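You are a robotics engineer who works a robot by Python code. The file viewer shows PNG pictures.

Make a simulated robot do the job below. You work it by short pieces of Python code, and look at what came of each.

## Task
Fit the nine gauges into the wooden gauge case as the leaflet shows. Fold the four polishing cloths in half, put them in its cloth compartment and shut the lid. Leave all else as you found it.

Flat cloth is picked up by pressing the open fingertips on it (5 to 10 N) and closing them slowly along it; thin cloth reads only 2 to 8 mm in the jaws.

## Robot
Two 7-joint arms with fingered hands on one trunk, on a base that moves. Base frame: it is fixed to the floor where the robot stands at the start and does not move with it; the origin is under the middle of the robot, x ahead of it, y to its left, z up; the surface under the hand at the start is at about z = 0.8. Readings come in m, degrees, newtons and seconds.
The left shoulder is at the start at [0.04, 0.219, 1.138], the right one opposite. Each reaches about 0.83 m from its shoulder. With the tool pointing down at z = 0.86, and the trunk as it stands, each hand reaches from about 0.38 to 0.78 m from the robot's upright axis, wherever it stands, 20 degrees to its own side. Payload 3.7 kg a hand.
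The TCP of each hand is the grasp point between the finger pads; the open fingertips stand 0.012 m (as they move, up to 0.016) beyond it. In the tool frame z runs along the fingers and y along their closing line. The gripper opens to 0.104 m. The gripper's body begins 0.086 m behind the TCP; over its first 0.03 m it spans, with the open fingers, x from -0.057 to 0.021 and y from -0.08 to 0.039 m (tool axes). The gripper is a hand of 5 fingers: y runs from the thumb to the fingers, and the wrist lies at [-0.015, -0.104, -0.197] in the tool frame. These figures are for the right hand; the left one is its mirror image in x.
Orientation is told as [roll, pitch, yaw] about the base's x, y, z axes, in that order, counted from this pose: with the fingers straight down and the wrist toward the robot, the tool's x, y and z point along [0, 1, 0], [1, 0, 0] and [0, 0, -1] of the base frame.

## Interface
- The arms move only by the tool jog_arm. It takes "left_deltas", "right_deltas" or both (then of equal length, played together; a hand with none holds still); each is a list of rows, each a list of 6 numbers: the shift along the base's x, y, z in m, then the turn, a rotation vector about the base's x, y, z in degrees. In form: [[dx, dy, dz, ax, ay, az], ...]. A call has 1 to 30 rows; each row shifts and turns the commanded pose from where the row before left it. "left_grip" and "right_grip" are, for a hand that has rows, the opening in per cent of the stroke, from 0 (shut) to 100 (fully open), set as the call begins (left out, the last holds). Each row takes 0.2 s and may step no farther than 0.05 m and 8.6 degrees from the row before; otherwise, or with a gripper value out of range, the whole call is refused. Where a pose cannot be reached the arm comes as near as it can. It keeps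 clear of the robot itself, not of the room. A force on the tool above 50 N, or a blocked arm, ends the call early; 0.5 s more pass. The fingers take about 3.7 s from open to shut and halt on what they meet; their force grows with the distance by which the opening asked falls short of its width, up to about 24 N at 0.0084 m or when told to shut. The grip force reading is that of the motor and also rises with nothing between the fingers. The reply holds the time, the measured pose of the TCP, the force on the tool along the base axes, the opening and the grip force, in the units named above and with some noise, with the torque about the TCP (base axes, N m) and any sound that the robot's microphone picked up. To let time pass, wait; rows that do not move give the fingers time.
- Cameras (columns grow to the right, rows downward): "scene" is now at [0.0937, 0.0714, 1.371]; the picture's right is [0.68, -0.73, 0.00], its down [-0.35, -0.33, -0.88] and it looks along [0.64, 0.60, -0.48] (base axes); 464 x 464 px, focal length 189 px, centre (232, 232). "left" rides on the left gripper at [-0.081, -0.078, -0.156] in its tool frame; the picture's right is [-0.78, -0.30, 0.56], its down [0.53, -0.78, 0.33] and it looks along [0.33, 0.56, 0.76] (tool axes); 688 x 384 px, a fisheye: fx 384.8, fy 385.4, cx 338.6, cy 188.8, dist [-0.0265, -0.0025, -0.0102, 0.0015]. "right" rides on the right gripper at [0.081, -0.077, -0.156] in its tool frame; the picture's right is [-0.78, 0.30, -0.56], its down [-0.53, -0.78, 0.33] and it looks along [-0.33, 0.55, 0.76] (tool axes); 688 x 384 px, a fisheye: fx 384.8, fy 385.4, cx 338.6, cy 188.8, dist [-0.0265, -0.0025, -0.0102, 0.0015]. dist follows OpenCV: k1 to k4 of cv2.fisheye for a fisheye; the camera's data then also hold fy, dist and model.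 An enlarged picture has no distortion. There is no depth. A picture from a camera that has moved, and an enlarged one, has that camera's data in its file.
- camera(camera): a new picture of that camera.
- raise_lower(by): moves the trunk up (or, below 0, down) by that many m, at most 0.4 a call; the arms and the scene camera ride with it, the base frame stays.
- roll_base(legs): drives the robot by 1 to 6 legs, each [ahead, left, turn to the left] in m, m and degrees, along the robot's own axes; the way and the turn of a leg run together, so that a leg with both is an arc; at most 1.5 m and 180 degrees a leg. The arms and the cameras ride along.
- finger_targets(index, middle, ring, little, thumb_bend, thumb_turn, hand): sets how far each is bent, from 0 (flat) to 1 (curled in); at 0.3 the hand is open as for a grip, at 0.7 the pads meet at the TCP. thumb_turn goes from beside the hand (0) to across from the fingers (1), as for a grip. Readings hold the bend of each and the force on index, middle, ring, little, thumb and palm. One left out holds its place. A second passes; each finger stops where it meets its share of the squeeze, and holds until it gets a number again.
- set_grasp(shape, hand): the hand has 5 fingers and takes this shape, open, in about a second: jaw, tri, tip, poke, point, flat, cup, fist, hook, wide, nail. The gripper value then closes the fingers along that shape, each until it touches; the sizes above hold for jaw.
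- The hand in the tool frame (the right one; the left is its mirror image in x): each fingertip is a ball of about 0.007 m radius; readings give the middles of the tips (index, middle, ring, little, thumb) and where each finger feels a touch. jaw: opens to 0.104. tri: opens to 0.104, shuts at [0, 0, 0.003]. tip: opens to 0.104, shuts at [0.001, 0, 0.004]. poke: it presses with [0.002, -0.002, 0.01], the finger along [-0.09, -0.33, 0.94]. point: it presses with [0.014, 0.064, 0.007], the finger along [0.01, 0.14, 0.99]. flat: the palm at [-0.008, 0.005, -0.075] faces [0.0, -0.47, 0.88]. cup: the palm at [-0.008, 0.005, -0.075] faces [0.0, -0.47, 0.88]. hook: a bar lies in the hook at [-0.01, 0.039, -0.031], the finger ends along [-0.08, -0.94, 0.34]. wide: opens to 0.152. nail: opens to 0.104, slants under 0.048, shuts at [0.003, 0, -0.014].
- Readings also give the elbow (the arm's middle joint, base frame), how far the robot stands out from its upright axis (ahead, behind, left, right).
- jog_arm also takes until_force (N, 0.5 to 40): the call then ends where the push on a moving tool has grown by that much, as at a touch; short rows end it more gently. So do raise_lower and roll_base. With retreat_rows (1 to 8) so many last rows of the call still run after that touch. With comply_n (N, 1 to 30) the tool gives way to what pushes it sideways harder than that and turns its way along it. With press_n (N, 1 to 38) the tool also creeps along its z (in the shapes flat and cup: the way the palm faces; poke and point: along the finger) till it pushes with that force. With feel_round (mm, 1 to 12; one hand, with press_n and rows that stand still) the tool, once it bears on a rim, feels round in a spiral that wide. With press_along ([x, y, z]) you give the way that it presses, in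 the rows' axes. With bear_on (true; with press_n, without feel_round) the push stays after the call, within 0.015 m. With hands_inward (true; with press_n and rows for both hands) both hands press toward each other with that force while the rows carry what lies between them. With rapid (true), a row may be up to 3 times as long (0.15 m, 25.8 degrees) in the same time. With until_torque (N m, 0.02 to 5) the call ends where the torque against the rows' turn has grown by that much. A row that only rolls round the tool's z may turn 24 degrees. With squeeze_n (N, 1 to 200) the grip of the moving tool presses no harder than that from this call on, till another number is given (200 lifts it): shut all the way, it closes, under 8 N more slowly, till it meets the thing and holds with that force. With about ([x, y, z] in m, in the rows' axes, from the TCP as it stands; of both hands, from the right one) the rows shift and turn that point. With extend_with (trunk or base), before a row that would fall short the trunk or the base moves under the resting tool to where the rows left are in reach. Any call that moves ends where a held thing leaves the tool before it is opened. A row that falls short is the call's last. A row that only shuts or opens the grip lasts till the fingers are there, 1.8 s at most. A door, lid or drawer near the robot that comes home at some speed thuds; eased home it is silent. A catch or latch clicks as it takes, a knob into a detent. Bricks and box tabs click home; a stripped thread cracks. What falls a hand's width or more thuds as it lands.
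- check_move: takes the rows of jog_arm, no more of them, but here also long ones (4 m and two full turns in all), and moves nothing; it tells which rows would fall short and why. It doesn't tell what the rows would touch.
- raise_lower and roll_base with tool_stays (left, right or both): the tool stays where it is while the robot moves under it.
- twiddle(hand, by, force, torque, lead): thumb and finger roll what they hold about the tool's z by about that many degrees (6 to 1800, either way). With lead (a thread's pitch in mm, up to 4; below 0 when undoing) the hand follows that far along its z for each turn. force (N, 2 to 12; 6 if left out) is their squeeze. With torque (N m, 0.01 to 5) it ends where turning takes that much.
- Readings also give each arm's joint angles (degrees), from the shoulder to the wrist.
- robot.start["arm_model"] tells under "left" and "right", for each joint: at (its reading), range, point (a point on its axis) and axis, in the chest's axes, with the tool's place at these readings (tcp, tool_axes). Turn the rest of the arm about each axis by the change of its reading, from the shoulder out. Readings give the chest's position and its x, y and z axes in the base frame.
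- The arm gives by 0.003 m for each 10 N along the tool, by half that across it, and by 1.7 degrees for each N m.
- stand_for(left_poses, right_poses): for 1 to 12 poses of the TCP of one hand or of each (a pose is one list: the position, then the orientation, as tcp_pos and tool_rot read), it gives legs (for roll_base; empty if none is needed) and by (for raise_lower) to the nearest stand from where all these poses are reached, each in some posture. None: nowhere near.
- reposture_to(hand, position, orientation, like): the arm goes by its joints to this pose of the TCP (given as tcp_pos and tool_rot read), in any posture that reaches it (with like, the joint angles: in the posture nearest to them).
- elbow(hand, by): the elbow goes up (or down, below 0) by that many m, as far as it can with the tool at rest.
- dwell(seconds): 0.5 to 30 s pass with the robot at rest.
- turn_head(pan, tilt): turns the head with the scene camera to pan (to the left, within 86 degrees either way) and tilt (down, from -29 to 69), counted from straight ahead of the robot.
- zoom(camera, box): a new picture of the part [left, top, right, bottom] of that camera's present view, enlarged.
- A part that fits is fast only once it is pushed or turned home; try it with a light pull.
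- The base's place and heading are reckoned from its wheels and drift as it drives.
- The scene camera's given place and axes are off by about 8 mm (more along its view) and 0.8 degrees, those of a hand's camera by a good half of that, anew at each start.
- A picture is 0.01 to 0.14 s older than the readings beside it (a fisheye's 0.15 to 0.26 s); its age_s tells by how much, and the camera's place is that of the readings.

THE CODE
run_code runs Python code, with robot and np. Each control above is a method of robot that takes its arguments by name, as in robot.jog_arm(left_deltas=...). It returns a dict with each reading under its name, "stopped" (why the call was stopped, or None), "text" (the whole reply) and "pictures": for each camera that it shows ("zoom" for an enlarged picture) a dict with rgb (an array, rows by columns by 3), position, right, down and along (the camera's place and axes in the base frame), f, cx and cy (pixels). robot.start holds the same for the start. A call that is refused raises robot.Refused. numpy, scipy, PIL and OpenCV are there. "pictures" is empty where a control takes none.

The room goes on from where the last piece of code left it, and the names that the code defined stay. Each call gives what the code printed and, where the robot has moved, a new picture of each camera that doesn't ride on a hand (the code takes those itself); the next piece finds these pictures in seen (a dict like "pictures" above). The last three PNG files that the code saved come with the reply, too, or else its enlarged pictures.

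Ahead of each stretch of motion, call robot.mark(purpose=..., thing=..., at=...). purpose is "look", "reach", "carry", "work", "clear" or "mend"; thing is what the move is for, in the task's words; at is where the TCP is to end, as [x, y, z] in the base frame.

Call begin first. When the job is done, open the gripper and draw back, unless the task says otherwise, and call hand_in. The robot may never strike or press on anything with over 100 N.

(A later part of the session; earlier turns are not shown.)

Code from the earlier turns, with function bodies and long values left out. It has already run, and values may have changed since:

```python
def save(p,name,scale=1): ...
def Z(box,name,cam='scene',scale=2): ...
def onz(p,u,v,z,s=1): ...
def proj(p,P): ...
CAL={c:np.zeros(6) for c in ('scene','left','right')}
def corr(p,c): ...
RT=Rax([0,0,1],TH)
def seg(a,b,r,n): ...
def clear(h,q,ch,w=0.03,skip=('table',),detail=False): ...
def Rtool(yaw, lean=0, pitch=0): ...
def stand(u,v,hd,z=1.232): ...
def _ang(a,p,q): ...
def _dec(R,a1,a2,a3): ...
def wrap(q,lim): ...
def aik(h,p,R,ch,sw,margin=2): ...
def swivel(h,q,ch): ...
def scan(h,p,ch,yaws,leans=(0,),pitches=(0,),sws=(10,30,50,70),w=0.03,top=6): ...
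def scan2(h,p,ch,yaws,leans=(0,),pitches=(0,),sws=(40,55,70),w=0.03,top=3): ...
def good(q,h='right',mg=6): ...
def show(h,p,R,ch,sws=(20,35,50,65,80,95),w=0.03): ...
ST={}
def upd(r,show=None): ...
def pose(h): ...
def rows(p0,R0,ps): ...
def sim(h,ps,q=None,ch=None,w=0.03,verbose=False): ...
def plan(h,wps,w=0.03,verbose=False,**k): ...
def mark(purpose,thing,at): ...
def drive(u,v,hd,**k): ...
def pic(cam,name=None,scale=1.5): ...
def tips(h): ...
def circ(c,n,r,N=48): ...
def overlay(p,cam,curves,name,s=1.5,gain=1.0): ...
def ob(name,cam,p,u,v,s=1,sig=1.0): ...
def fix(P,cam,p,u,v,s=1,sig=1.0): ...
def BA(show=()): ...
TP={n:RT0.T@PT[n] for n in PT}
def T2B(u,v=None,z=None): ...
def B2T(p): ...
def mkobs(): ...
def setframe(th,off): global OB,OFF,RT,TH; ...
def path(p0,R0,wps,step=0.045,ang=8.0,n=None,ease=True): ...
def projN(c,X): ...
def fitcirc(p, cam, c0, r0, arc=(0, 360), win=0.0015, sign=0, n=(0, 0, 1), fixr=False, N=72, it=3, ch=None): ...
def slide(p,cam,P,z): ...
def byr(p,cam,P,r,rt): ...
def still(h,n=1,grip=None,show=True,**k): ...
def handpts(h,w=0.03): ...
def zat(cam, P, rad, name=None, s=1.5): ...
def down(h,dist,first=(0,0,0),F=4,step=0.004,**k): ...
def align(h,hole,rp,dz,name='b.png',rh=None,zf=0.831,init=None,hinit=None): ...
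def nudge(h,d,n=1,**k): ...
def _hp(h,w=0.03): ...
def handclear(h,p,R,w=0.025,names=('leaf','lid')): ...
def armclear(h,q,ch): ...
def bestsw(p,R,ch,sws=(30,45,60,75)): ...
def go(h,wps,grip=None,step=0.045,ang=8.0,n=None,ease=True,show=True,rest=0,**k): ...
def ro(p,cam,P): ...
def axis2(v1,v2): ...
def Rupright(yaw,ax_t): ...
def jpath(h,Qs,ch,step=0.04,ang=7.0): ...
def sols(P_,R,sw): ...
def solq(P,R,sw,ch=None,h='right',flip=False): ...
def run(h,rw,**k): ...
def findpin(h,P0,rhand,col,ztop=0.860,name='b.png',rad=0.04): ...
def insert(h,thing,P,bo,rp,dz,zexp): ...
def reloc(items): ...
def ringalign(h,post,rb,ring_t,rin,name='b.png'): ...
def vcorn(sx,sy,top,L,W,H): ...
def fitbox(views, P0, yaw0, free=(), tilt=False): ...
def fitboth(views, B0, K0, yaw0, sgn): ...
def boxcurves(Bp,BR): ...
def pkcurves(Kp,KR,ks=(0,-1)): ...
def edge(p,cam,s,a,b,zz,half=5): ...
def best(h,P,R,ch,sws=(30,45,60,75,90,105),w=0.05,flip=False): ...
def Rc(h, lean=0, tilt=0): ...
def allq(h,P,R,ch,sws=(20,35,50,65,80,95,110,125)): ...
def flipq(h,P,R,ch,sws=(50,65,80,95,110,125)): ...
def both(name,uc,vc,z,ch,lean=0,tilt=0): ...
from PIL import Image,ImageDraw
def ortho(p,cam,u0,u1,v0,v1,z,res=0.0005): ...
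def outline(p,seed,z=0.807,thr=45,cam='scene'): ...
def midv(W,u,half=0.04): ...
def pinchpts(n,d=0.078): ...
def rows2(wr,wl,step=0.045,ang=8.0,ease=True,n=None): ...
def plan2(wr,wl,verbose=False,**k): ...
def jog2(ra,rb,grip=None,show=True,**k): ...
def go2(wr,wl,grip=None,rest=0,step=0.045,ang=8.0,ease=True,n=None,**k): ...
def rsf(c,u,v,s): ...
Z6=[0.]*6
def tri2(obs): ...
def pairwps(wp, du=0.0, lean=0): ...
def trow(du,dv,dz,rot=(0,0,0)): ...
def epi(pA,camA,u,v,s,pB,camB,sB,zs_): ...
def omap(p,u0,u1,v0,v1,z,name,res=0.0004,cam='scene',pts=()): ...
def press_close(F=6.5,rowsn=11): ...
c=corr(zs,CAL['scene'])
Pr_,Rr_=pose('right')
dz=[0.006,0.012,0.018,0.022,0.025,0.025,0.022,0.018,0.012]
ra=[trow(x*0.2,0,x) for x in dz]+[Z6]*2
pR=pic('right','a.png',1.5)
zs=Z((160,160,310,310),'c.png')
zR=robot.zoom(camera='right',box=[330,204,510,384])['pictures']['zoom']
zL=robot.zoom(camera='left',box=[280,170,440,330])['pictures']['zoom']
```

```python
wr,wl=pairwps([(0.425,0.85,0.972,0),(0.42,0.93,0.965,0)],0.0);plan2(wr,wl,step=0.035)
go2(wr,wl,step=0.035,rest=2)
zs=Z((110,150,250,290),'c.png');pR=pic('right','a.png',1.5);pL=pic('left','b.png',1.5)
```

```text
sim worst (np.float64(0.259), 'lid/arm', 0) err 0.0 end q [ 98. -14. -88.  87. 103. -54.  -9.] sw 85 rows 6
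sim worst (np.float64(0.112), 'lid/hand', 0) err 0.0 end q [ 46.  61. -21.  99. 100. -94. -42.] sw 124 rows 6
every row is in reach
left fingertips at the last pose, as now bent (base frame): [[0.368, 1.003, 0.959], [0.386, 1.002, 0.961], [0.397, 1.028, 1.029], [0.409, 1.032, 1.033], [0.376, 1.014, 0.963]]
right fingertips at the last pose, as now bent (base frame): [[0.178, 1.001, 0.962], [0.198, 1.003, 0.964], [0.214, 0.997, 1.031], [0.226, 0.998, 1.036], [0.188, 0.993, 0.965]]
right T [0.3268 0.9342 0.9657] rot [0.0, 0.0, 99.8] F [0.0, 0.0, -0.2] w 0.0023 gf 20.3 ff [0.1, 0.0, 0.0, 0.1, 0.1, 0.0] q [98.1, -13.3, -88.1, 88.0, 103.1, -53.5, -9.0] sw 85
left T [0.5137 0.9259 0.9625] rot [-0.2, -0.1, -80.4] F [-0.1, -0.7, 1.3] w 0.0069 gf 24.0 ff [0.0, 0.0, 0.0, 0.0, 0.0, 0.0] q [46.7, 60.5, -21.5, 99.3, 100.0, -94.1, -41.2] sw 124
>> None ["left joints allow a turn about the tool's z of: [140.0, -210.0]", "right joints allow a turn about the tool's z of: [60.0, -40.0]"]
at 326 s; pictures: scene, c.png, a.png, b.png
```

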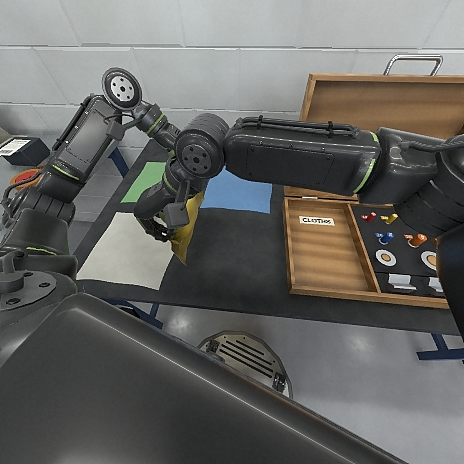

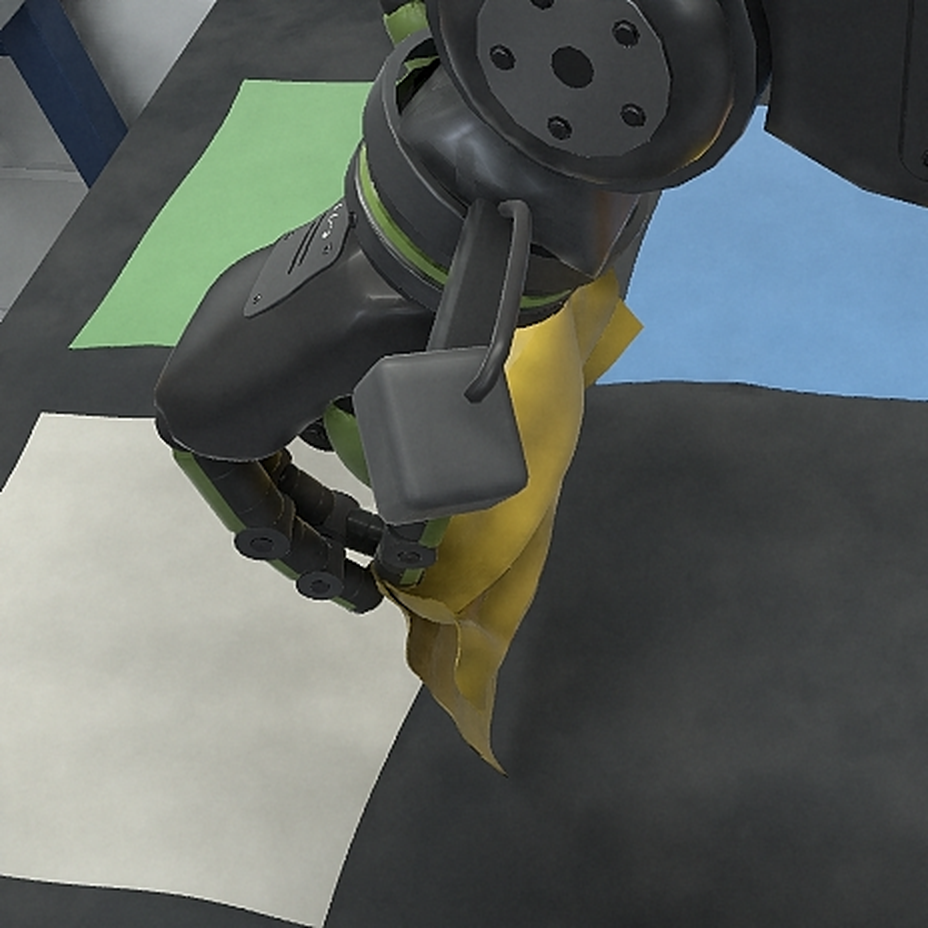

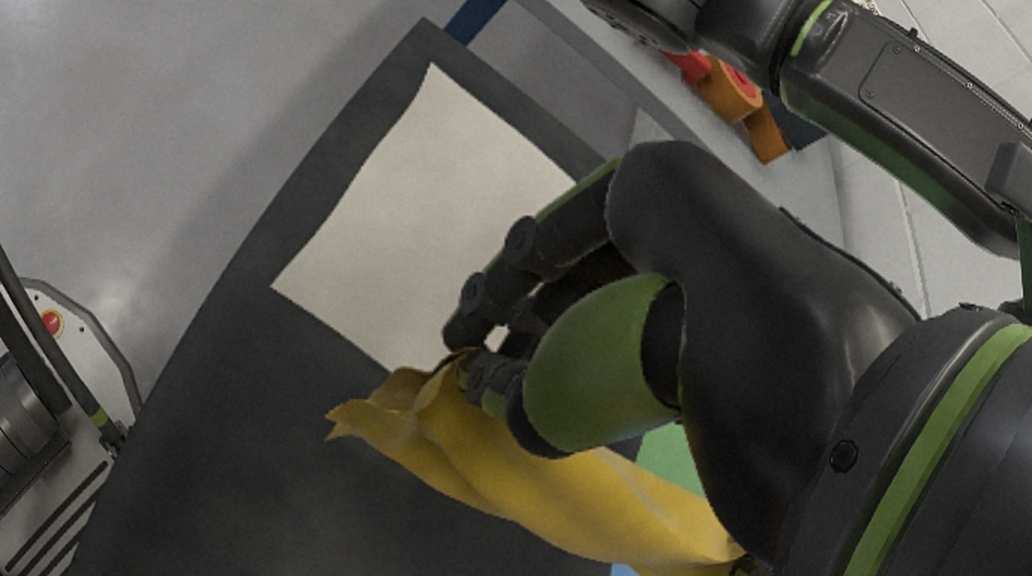

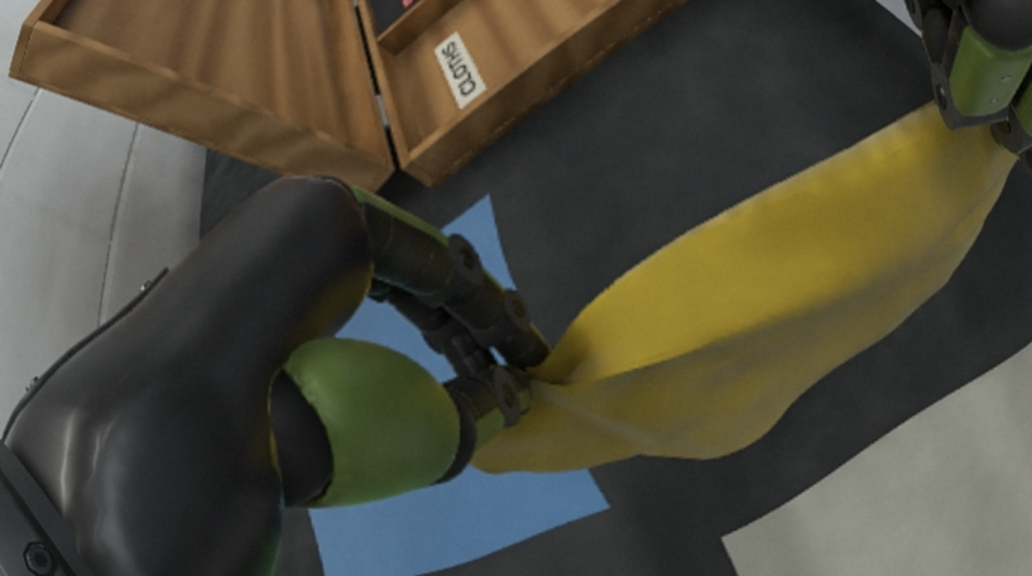

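```python
za=Z((275,180,463,368),'a.png')
for n in ('postB','postS'):
    print(n,((proj(corr(za,CAL['scene']),T2B(TP[n]))+.5)*2-.5).round(0))
TP['caseFL']=np.array([0.2783,0.6477,0.843]);TP['divF']=np.array([0.2867,0.4335,0.843]);TP['caseBL']=np.array([0.5974,0.6426,0.843])
for n in ('caseFL','divF','caseBL'):
    print(n,((proj(corr(za,CAL['scene']),T2B(TP[n]))+.5)*2-.5).round(0))
```

```text
postB [785. 398.]
postS [552. 383.]
caseFL [ 77. 535.]
divF [519. 558.]
caseBL [47. 85.]
at 326 s; pictures: a.png
```

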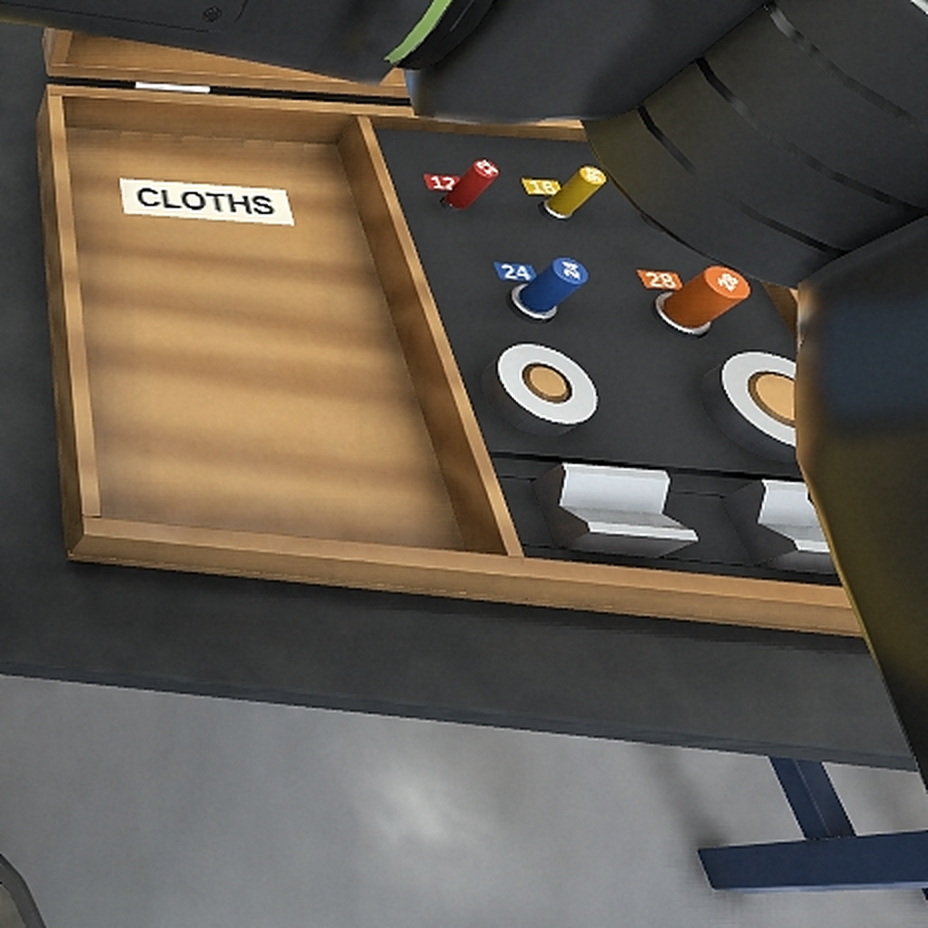

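```python
wp=[(0.42,0.78,0.98,0),(0.423,0.62,0.982,0),(0.425,0.49,0.97,0),(0.425,0.468,0.94,0),(0.425,0.485,0.915,-3),(0.425,0.53,0.882,-10),(0.425,0.565,0.86,-16),(0.425,0.584,0.848,-18)]
wr,wl=pairwps(wp,0.002);plan2(wr,wl,step=0.035,verbose=True)
```

```text
0 [0.3264 0.9161 0.9684] [ 98. -11. -88.  91. 103. -54.  -9.] 85 0.287 lid/arm 0.0
1 [0.326  0.8832 0.9731] [ 98.  -5. -87.  95. 104. -55. -10.] 86 0.283 lid/arm 0.0
2 [0.3257 0.8502 0.9771] [ 98.   1. -87. 100. 105. -56. -12.] 87 0.278 lid/arm 0.0
3 [0.3256 0.8171 0.98  ] [ 97.   7. -86. 103. 107. -57. -14.] 88 0.271 lid/arm 0.0
4 [0.3255 0.7839 0.9816] [ 97.  13. -85. 106. 108. -58. -17.] 89 0.267 lid/arm 0.0
5 [0.3258 0.7507 0.9823] [ 96.  18. -84. 109. 110. -60. -20.] 90 0.263 lid/hand 0.0
6 [0.3264 0.7175 0.9829] [ 95.  24. -83. 110. 112. -62. -24.] 92 0.252 lid/hand 0.0
7 [0.3272 0.6843 0.9833] [ 94.  29. -82. 111. 114. -64. -29.] 93 0.246 lid/hand 0.0
8 [0.328  0.6511 0.9835] [ 93.  34. -82. 111. 116. -67. -33.] 94 0.243 lid/hand 0.0
9 [0.3287 0.6179 0.9836] [ 92.  39. -81. 111. 118. -70. -38.] 95 0.24 lid/hand 0.0
10 [0.3293 0.5847 0.9827] [ 92.  43. -80. 109. 120. -72. -43.] 96 0.24 lid/hand 0.0
11 [0.3299 0.5515 0.9805] [ 91.  47. -79. 108. 121. -75. -49.] 97 0.239 lid/hand 0.0
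12 [0.3304 0.5185 0.9766] [ 90.  50. -79. 105. 122. -78. -54.] 97 0.238 lid/hand 0.0
13 [0.3305 0.4871 0.9674] [ 88.  53. -79. 103. 123. -80. -59.] 97 0.236 lid/hand 0.0
14 [0.3305 0.4725 0.9389] [ 85.  55. -80. 102. 121. -79. -63.] 96 0.231 lid/hand 0.0
15 [0.3305 0.4927 0.913 ] [ 84.  52. -83. 105. 116. -75. -59.] 94 0.226 lid/hand 0.0
16 [0.3305 0.5194 0.8932] [ 85.  48. -86. 108. 109. -72. -52.] 93 0.223 lid/hand 0.0
17 [0.3305 0.5473 0.8751] [ 85.  43. -89. 110. 103. -71. -44.] 91 0.219 lid/hand 0.0
18 [0.3305 0.5755 0.8576] [ 85.  36. -92. 111.  97. -70. -36.] 90 0.216 lid/hand 0.0
19 [0.3305 0.5881 0.8496] [ 85.  34. -93. 111.  94. -70. -33.] 90 0.215 lid/hand 0.0
sim worst (np.float64(0.215), 'lid/hand', 19) err 0.0 end q [ 85.  34. -93. 111.  94. -70. -33.] sw 90 rows 20
0 [0.5137 0.9079 0.9652] [ 49.  58. -23. 100.  98. -94. -39.] 125 0.155 table/arm 0.0
1 [0.5138 0.875  0.9699] [ 52.  54. -26. 100.  96. -94. -35.] 127 0.151 table/arm 0.0
2 [0.514  0.842  0.9739] [ 56.  49. -29. 100.  93. -94. -31.] 129 0.149 table/arm 0.0
3 [0.5142 0.8089 0.9768] [ 58.  45. -32.  99.  90. -94. -28.] 130 0.14 lid/hand 0.0
4 [0.5145 0.7757 0.9784] [ 61.  40. -34.  98.  87. -93. -25.] 131 0.111 lid/hand 0.0
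5 [0.5149 0.7425 0.9791] [ 63.  35. -37.  96.  84. -93. -23.] 131 0.085 lid/hand 0.0
6 [0.5155 0.7093 0.9797] [ 65.  31. -39.  93.  81. -92. -22.] 132 0.064 lid/hand 0.0
7 [0.5162 0.6761 0.9801] [ 67.  26. -42.  89.  79. -90. -20.] 132 0.055 lid/hand 0.0
8 [0.5169 0.6428 0.9803] [ 69.  21. -44.  85.  77. -89. -20.] 132 0.054 lid/hand 0.0
9 [0.5176 0.6096 0.9804] [ 71.  16. -46.  80.  75. -88. -20.] 132 0.054 lid/hand 0.0
10 [0.5182 0.5764 0.9795] [ 73.  11. -47.  74.  73. -86. -20.] 132 0.053 lid/hand 0.0
11 [0.5188 0.5433 0.9773] [ 75.   6. -49.  67.  72. -84. -22.] 132 0.052 lid/hand 0.0
12 [0.5193 0.5103 0.9734] [ 77.   0. -50.  59.  70. -81. -24.] 132 0.051 lid/hand 0.0
13 [0.5195 0.4788 0.9642] [ 79.  -5. -50.  49.  70. -78. -27.] 132 0.049 lid/hand 0.0001
14 [0.5195 0.4642 0.9357] [ 77.  -8. -51.  45.  69. -74. -29.] 132 0.044 lid/hand 0.0
15 [0.5195 0.4845 0.9098] [ 70.  -1. -51.  56.  68. -72. -28.] 133 0.04 lid/hand 0.0001
16 [0.5195 0.5111 0.89  ] [ 64.   5. -50.  66.  69. -69. -28.] 135 0.037 lid/hand 0.0001
17 [0.5195 0.539  0.8719] [ 58.  11. -47.  73.  71. -66. -31.] 136 0.034 lid/hand 0.0001
18 [0.5195 0.5672 0.8544] [ 52.  16. -44.  79.  74. -62. -35.] 136 0.032 lid/hand 0.0001
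19 [0.5195 0.5799 0.8464] [ 49.  18. -43.  80.  76. -61. -37.] 137 0.03 lid/hand 0.0
sim worst (np.float64(0.03), 'lid/hand', 19) err 0.0001 end q [ 49.  18. -43.  80.  76. -61. -37.] sw 137 rows 20
every row is in reach
left fingertips at the last pose, as now bent (base frame): [[0.433, 0.663, 0.848], [0.45, 0.663, 0.851], [0.458, 0.708, 0.908], [0.47, 0.713, 0.912], [0.44, 0.674, 0.849]]
right fingertips at the last pose, as now bent (base frame): [[0.24, 0.659, 0.844], [0.26, 0.662, 0.847], [0.273, 0.677, 0.913], [0.284, 0.68, 0.918], [0.25, 0.653, 0.85]]
at 326 s; pictures: scene
```

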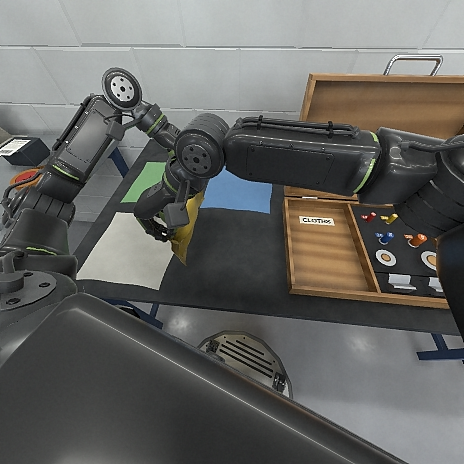

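```python
mark('carry','yellow polishing cloth into the cloth compartment',T2B(0.331,0.585,0.848))
wr,wl=pairwps(wp[:3]+[(0.425,0.47,0.95,0)],0.002)
wl=[(P+RT@[0,0.009,0.002],R) for P,R in wl]
go2(wr,wl,step=0.04,rest=3)
zs0=Z((280,150,430,300),'a.png')
wr,wl=pairwps([(0.425,0.476,0.932,0),(0.425,0.492,0.912,-3),(0.425,0.533,0.882,-10),(0.425,0.567,0.86,-16),(0.425,0.585,0.848,-18)],0.0)
go2(wr,wl,step=0.02,rest=1)
zs=Z((275,180,395,300),'c.png');pR=pic('right','a.png',1.5);pL=pic('left','b.png',1.5)
```

```text
right T [0.3305 0.4738 0.9524] rot [-0.1, -0.3, 99.9] F [-0.1, 0.2, 0.0] w 0.0023 gf 20.0 ff [0.0, 0.0, 0.1, 0.0, 0.0, 0.0] q [86.8, 54.5, -79.4, 101.9, 122.4, -80.0, -62.2] sw 97
left T [0.5189 0.4751 0.9503] rot [0.1, 0.4, -80.2] F [-0.2, -0.7, 1.4] w 0.0069 gf 24.2 ff [0.0, 0.0, 0.1, 0.0, 0.0, 0.0] q [80.2, -3.6, -58.0, 49.5, 75.7, -73.6, -25.5] sw 124
>> None ["left joints allow a turn about the tool's z of: [20.0, -110.0]", "right joints allow a turn about the tool's z of: [230.0, -130.0]"]
right T [0.3313 0.5841 0.8487] rot [-0.1, 18.3, 99.3] F [0.0, -0.4, -0.1] w 0.0023 gf 19.9 ff [0.1, 0.0, 0.0, 0.0, 0.0, 0.0] q [84.1, 34.1, -91.9, 111.3, 93.3, -70.9, -32.7] sw 91
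left T [0.5193 0.585  0.8471] rot [-0.1, -18.0, -80.3] F [-0.7, -0.2, 1.6] w 0.0069 gf 24.4 ff [0.1, 0.0, 0.1, 0.0, 0.2, 0.1] q [54.1, 23.7, -53.0, 81.1, 82.9, -54.6, -35.3] sw 126
>> None ["left joints allow a turn about the tool's z of: [80.0, -210.0]", "right joints allow a turn about the tool's z of: [170.0, -160.0]"]
at 334 s; pictures: scene, c.png, a.png, b.png
```

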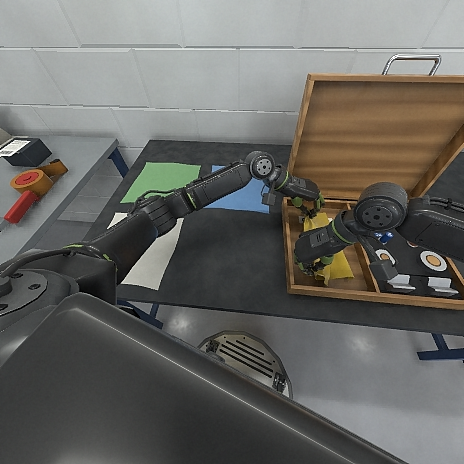

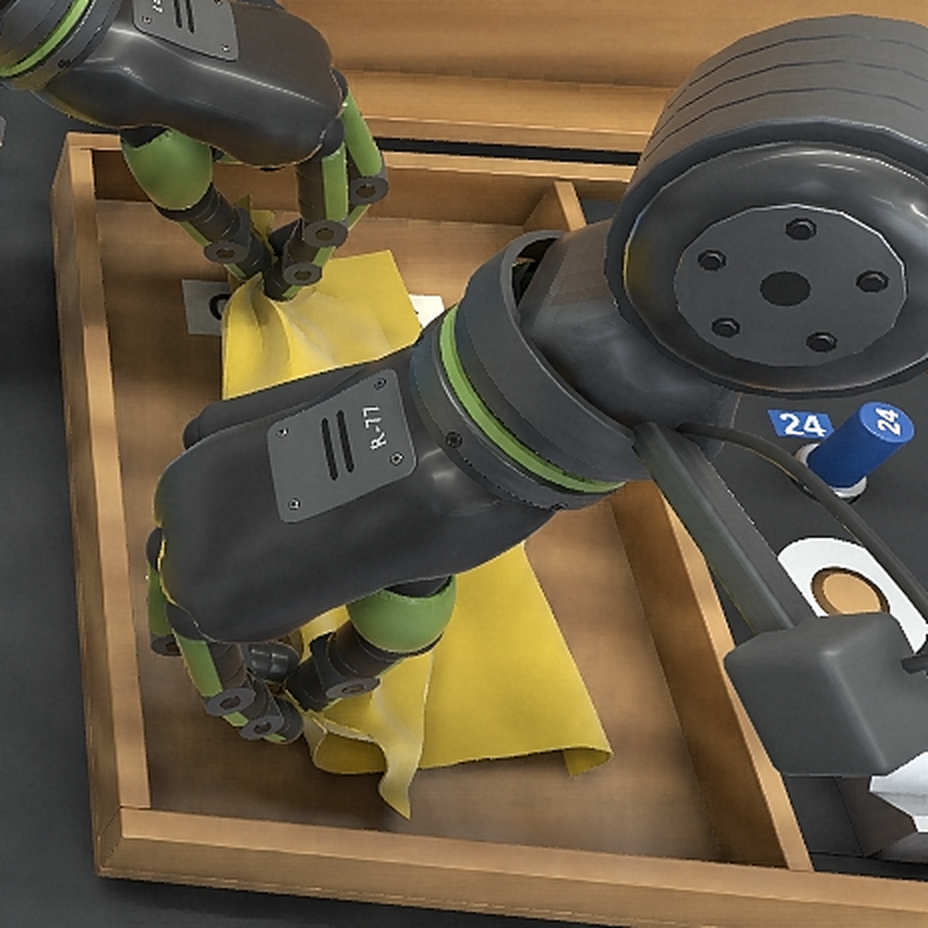

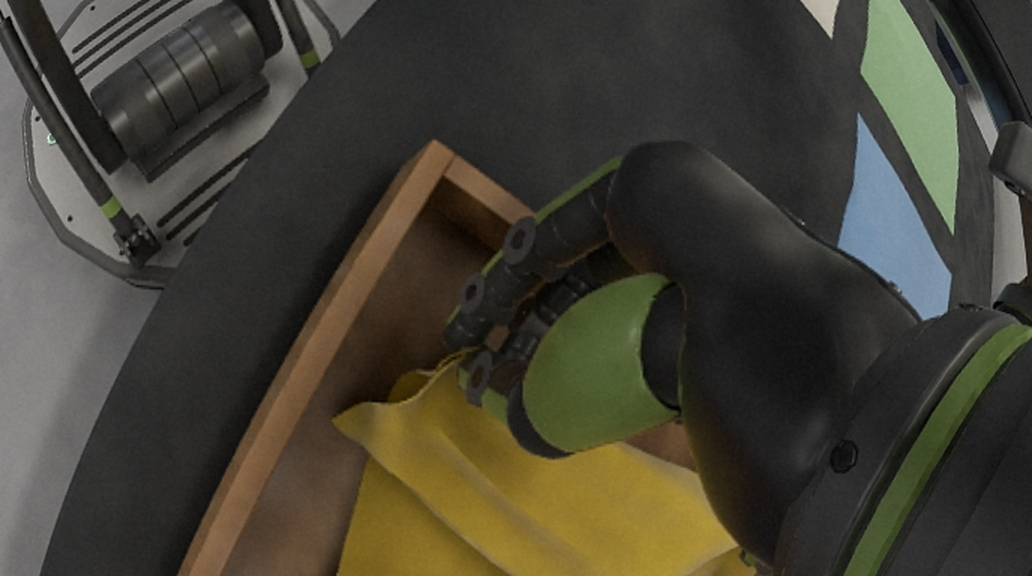

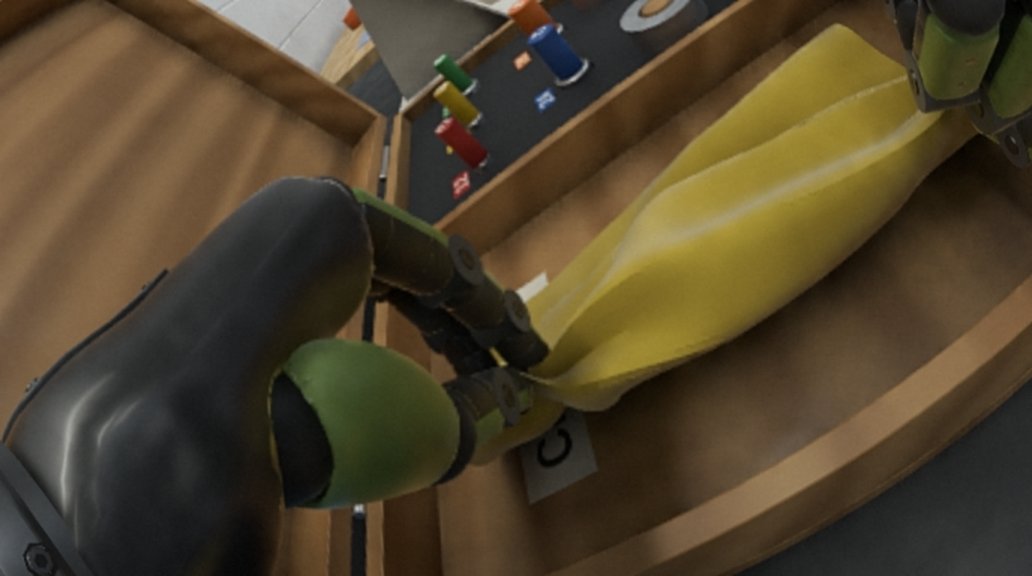

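```python
Pr_,Rr_=pose('right')
mark('clear','yellow polishing cloth',Pr_+[0,0,0.06])
r=jog2([Z6]*5,[Z6]*5,grip=24)
wr,wl=pairwps([(0.425,0.59,0.875,-15),(0.425,0.62,0.915,-5)],0.0)
go2(wr,wl,step=0.03,rest=1)
zs=Z((275,190,385,300),'c.png');zL=zat('left',T2B(0.48,0.54,0.82),0.12,'b.png',1.4);zR=zat('right',T2B(0.37,0.54,0.82),0.12,'a.png',1.4)
```

```text
right T [0.3312 0.5843 0.8487] rot [-0.1, 18.3, 99.3] F [0.1, -0.1, -0.1] w 0.0238 gf 0.0 ff [0.0, 0.0, 0.1, 0.0, 0.1, 0.0] q [84.1, 34.1, -91.9, 111.3, 93.3, -70.9, -32.7] sw 91
left T [0.5193 0.5852 0.8472] rot [-0.1, -18.0, -80.2] F [-0.7, -0.2, 1.7] w 0.0251 gf 0.1 ff [0.0, 0.0, 0.0, 0.0, 0.0, 0.0] q [54.1, 23.8, -53.0, 81.2, 82.9, -54.6, -35.3] sw 126
>> None ["left joints allow a turn about the tool's z of: [80.0, -210.0]", "right joints allow a turn about the tool's z of: [170.0, -160.0]"]
right T [0.3313 0.6193 0.916 ] rot [0.2, 5.1, 99.8] F [-0.2, -0.2, 0.0] w 0.0238 gf 0.0 ff [0.0, 0.0, 0.1, 0.0, 0.0, 0.1] q [85.1, 36.0, -83.2, 111.7, 105.9, -68.7, -36.0] sw 96
left T [0.519  0.6205 0.9146] rot [0.0, -5.2, -80.0] F [-0.2, -0.9, 1.5] w 0.0251 gf 0.0 ff [0.0, 0.0, 0.0, 0.1, 0.1, 0.0] q [66.1, 25.6, -55.4, 85.2, 80.9, -70.8, -22.6] sw 121
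>> None ["left joints allow a turn about the tool's z of: [80.0, -200.0]", "right joints allow a turn about the tool's z of: [200.0, -160.0]"]
at 337 s; pictures: scene, c.png, b.png, a.png
```

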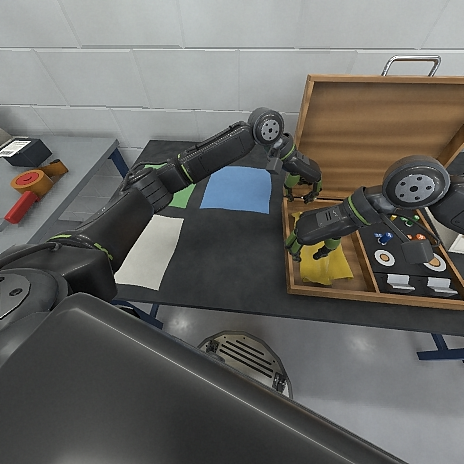

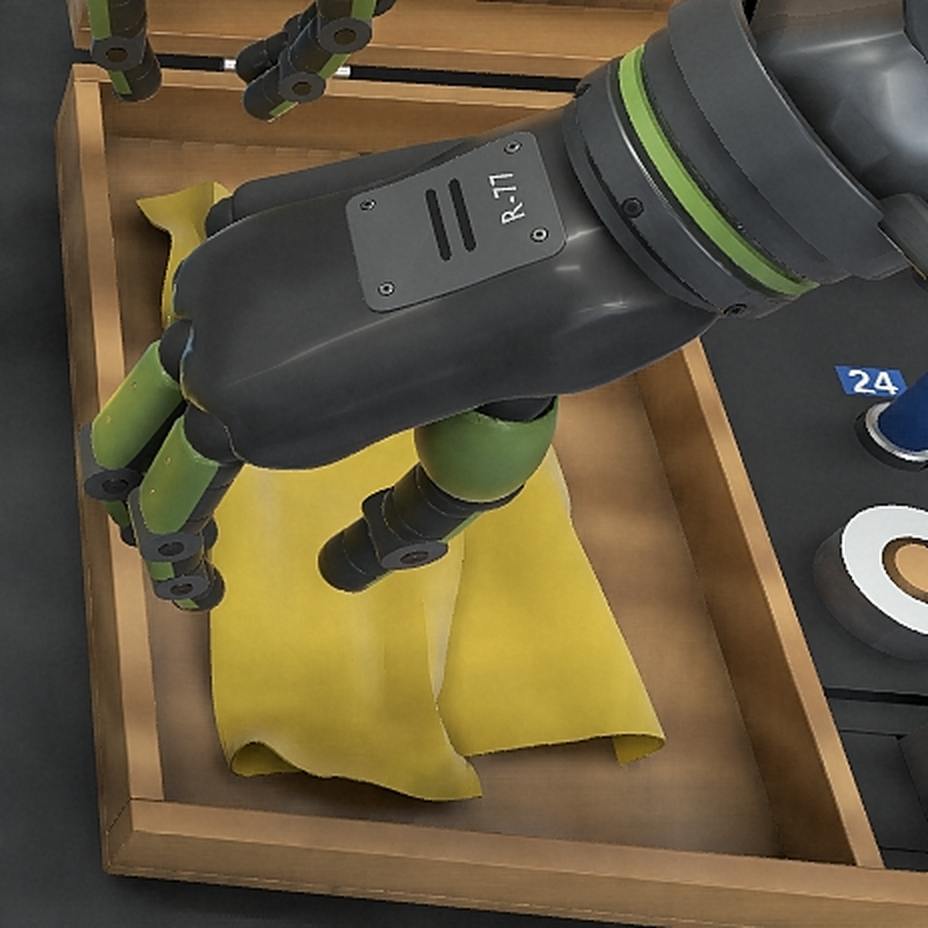

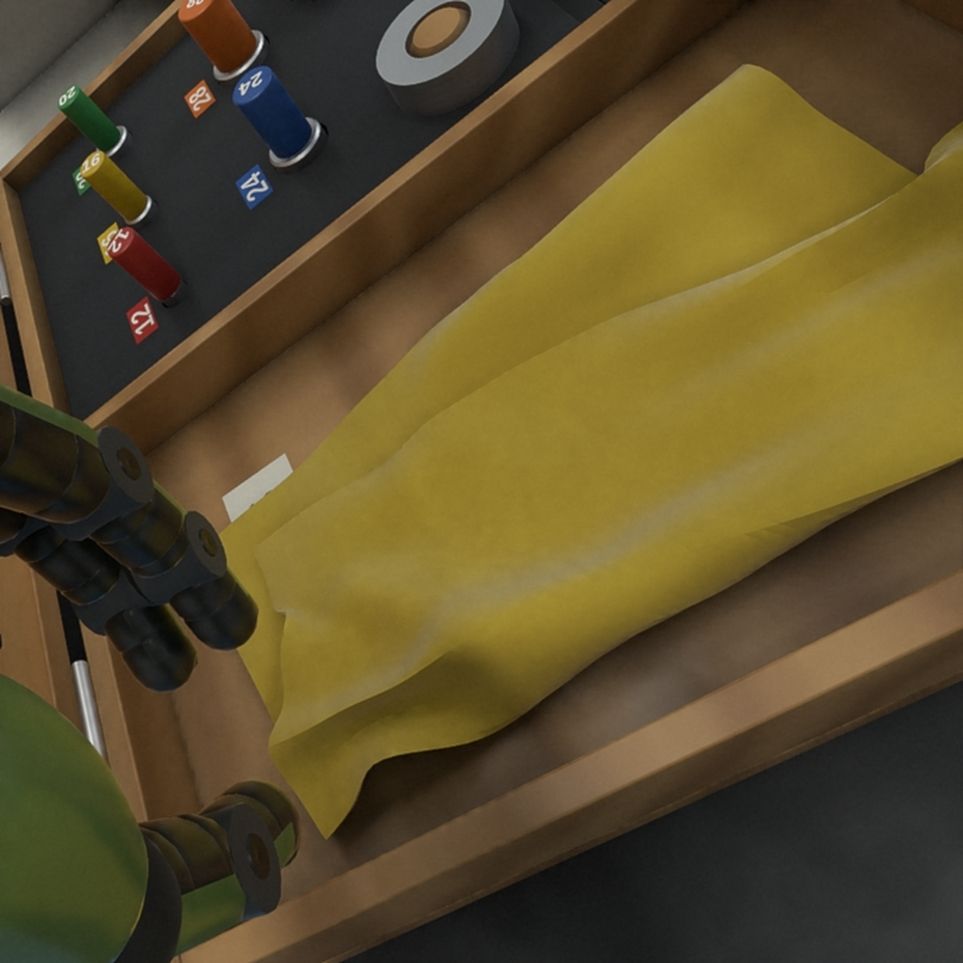

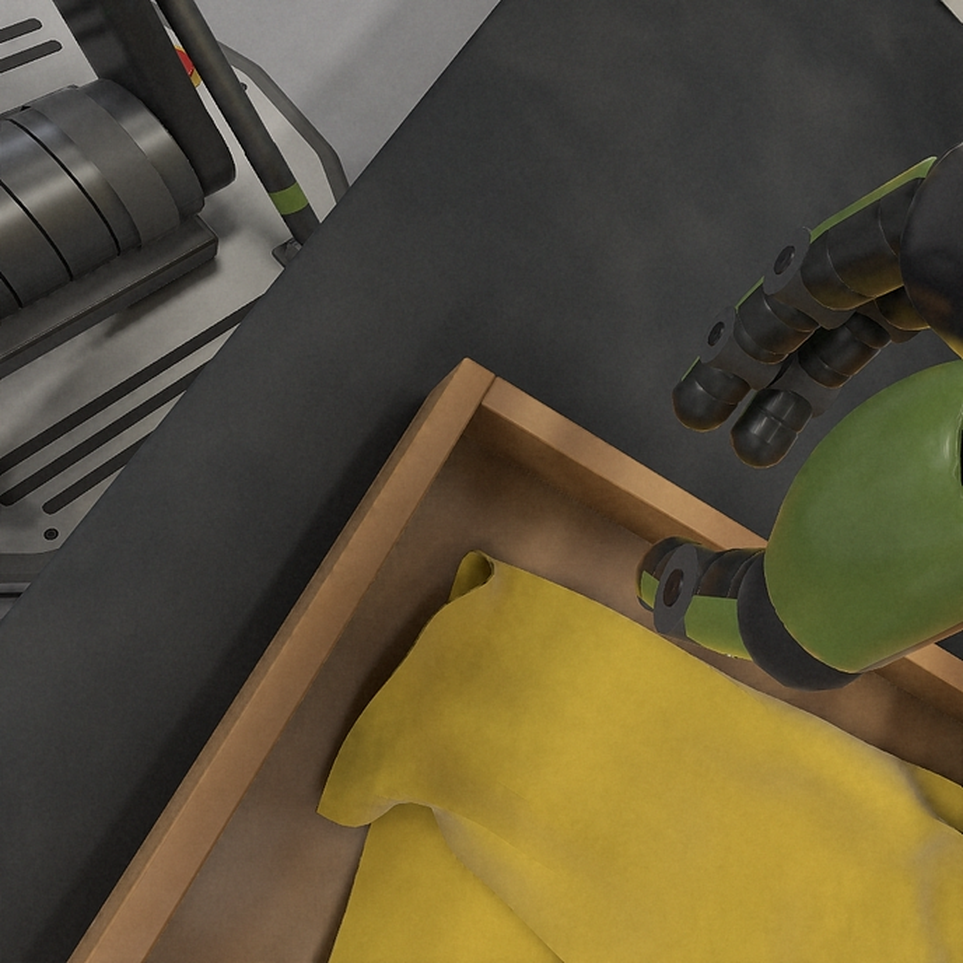

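```python
omap(zL,0.28,0.59,0.43,0.65,0.819,'b.png',0.00036,'left');omap(zR,0.28,0.59,0.43,0.65,0.819,'a.png',0.00036,'right');omap(zs,0.28,0.59,0.43,0.65,0.819,'c.png',0.00036)
ims=[Image.open(n) for n in ('a.png','b.png','c.png')];W=sum(i.width for i in ims);im=Image.new('RGB',(W,ims[0].height));x=0
for i in ims: im.paste(i,(x,0));x+=i.width
im.save('d.png')
z3=Z((305,255,360,295),'a.png');z4=zat('right',T2B(0.32,0.53,0.82),0.045,'b.png',1.2);im.save('d.png')
```

```text
at 337 s; pictures: a.png, b.png, d.png
```

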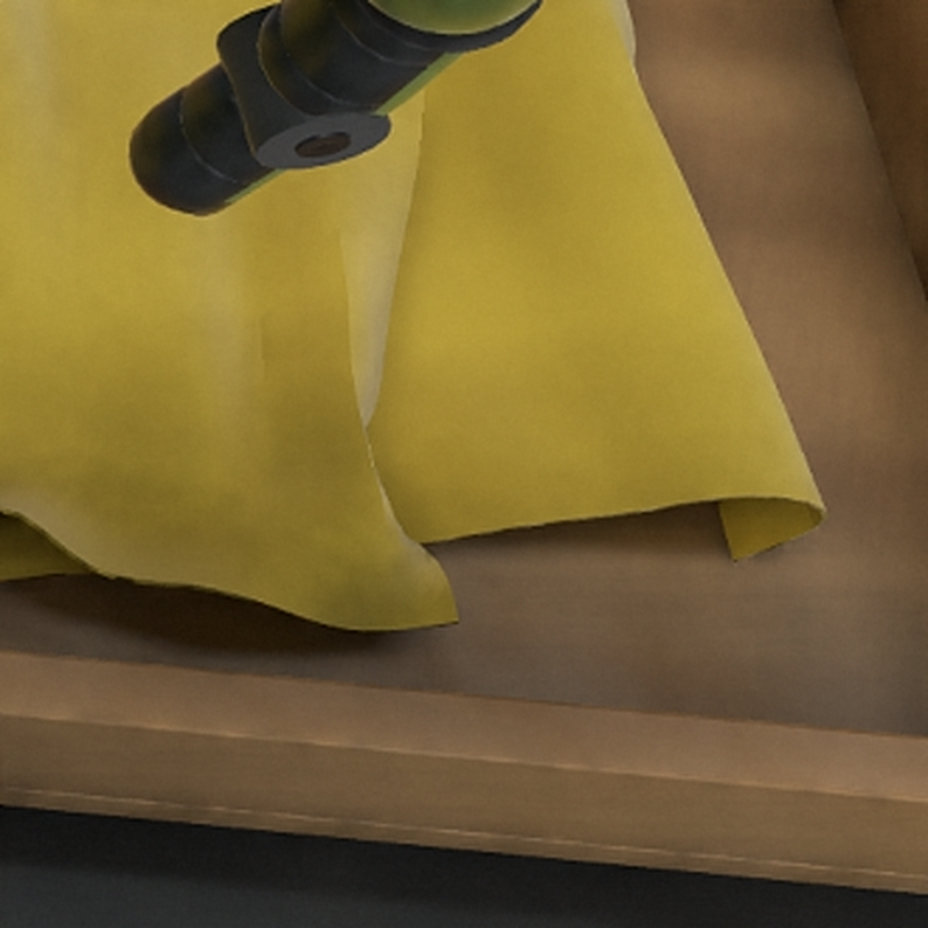

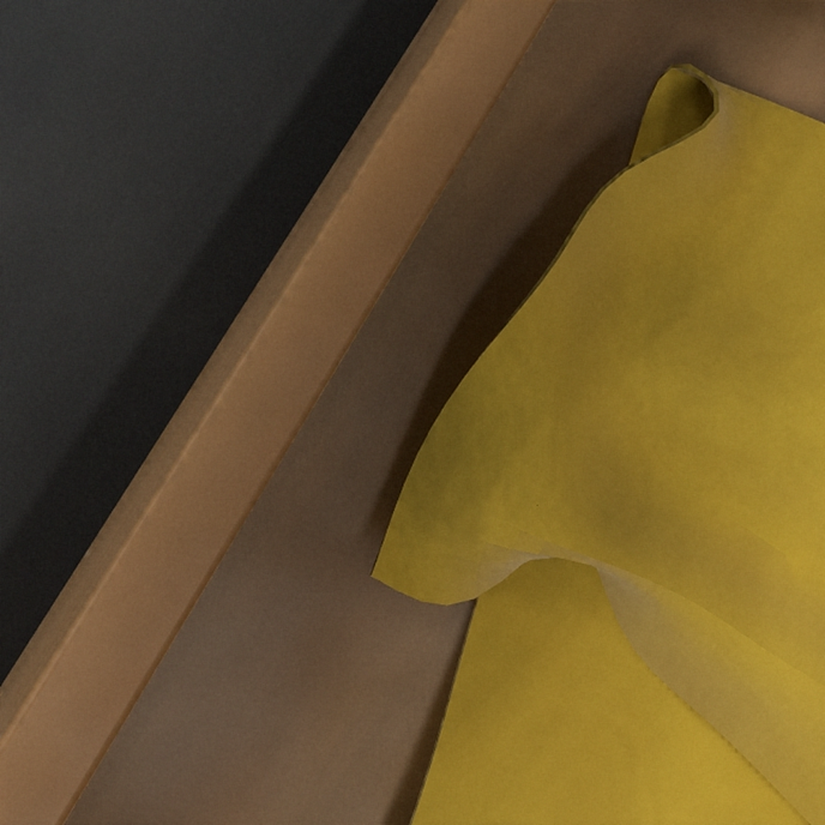

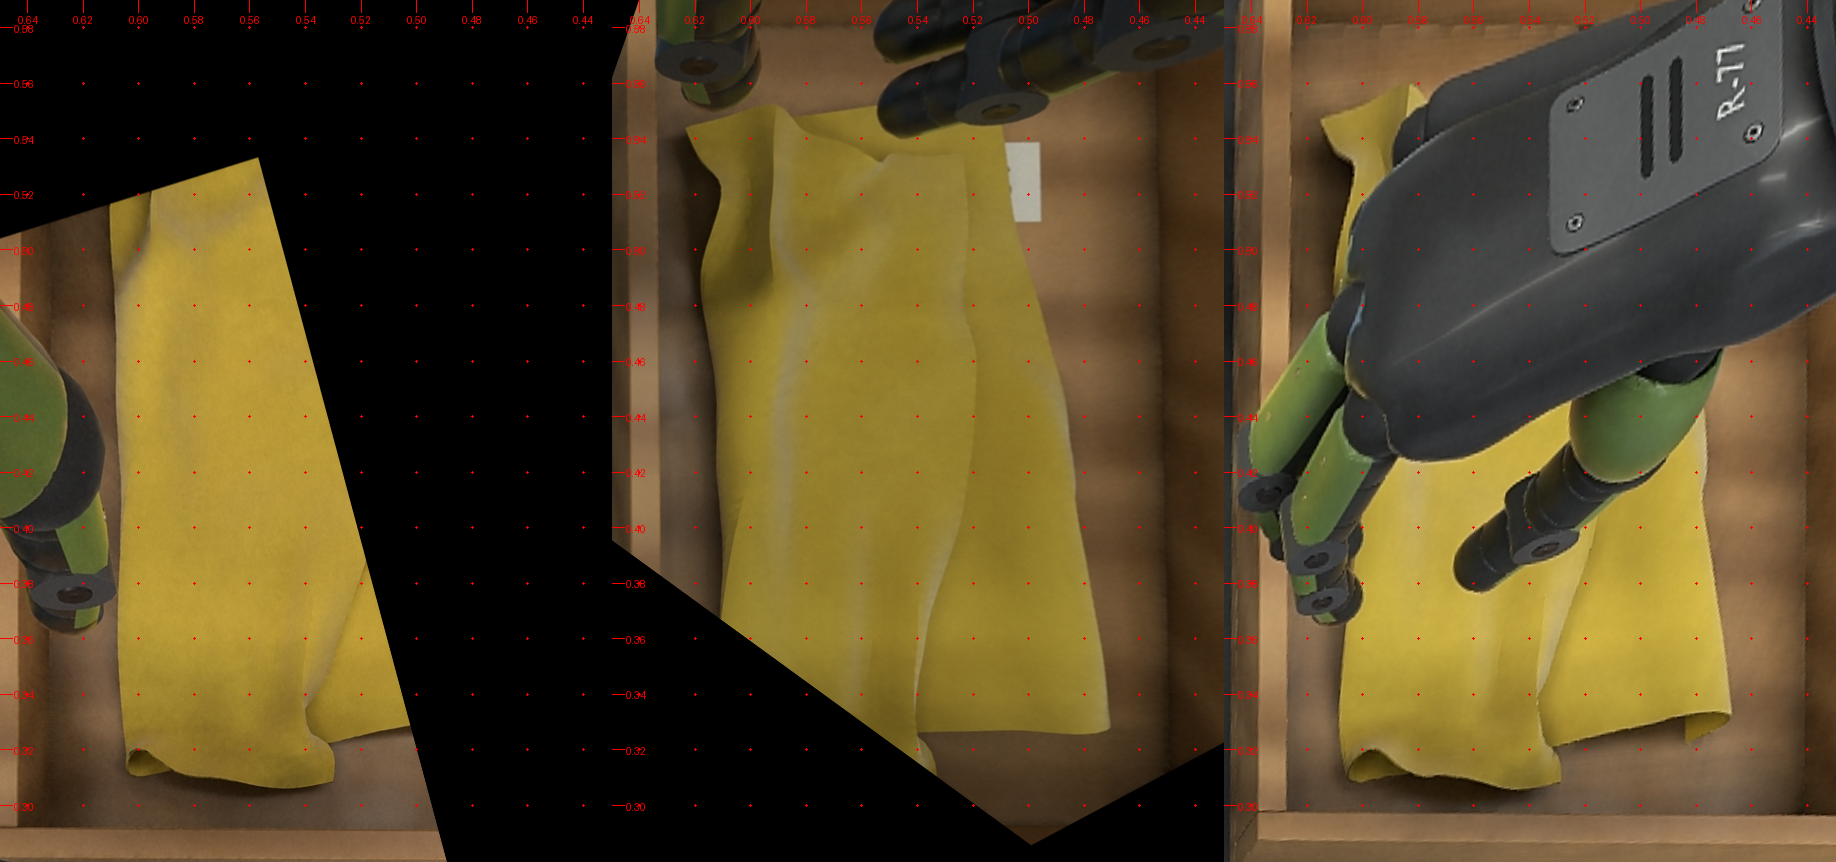

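```python
mark('mend','yellow polishing cloth: draw the top half level with the lower one',T2B(0.34,0.503,0.822))
wr=[(T2B(0.333,0.565,0.87),Rc('right')),(T2B(0.334,0.555,0.843),Rc('right')),(T2B(0.334,0.555,0.824),Rc('right'))]
wl=[(T2B(0.51,0.56,0.87),Rc('left')),(T2B(0.507,0.549,0.843),Rc('left')),(T2B(0.507,0.549,0.821),Rc('left'))]
go2(wr,wl,grip=6,step=0.025)
ra=[Z6]*2+[trow(0.0008,-0.0065,0)]*8; rb=[Z6]*3+[trow(0.0005,-0.002,0)]*7
r=jog2(ra,rb,press_n=4)
zs=Z((275,190,385,300),'c.png');zL=zat('left',T2B(0.48,0.54,0.82),0.12,'b.png',1.4);zR=zat('right',T2B(0.35,0.52,0.82),0.09,'a.png',1.4)
```

```text
right T [0.3334 0.5555 0.8237] rot [-0.1, -0.2, 99.8] F [0.2, 0.2, 0.1] w 0.0069 gf 0.1 ff [0.1, 0.0, 0.0, 0.1, 0.0, 0.0] q [72.6, 45.7, -85.0, 105.7, 106.8, -63.0, -57.3] sw 95
left T [0.5069 0.5488 0.8207] rot [0.1, 0.2, -80.4] F [-0.3, -1.0, 1.3] w 0.0053 gf 0.0 ff [0.0, 0.0, 0.0, 0.0, 0.0, 0.1] q [64.3, 12.1, -64.1, 69.8, 73.6, -64.3, -24.3] sw 120
>> None ["left joints allow a turn about the tool's z of: [50.0, -110.0]", "right joints allow a turn about the tool's z of: [180.0, -150.0]"]
right T [0.3403 0.5053 0.8218] rot [-0.1, -0.4, 99.8] F [-0.4, 1.7, 3.9] w 0.0092 gf 3.7 ff [0.0, 0.1, 0.0, 0.0, 0.0, 0.0] q [71.4, 49.5, -82.5, 100.0, 110.9, -67.6, -66.8] sw 94
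left T [0.51   0.5354 0.8165] rot [0.0, 0.2, -80.4] F [-0.6, 0.0, 3.7] w 0.0059 gf 0.2 ff [0.1, 0.0, 0.1, 0.0, 0.0, 0.0] q [64.8, 9.3, -64.1, 65.4, 73.6, -63.5, -26.0] sw 121
>> None ["left joints allow a turn about the tool's z of: [40.0, -130.0]", "right joints allow a turn about the tool's z of: [190.0, -140.0]"]
at 342 s; pictures: scene, c.png, b.png, a.png
```

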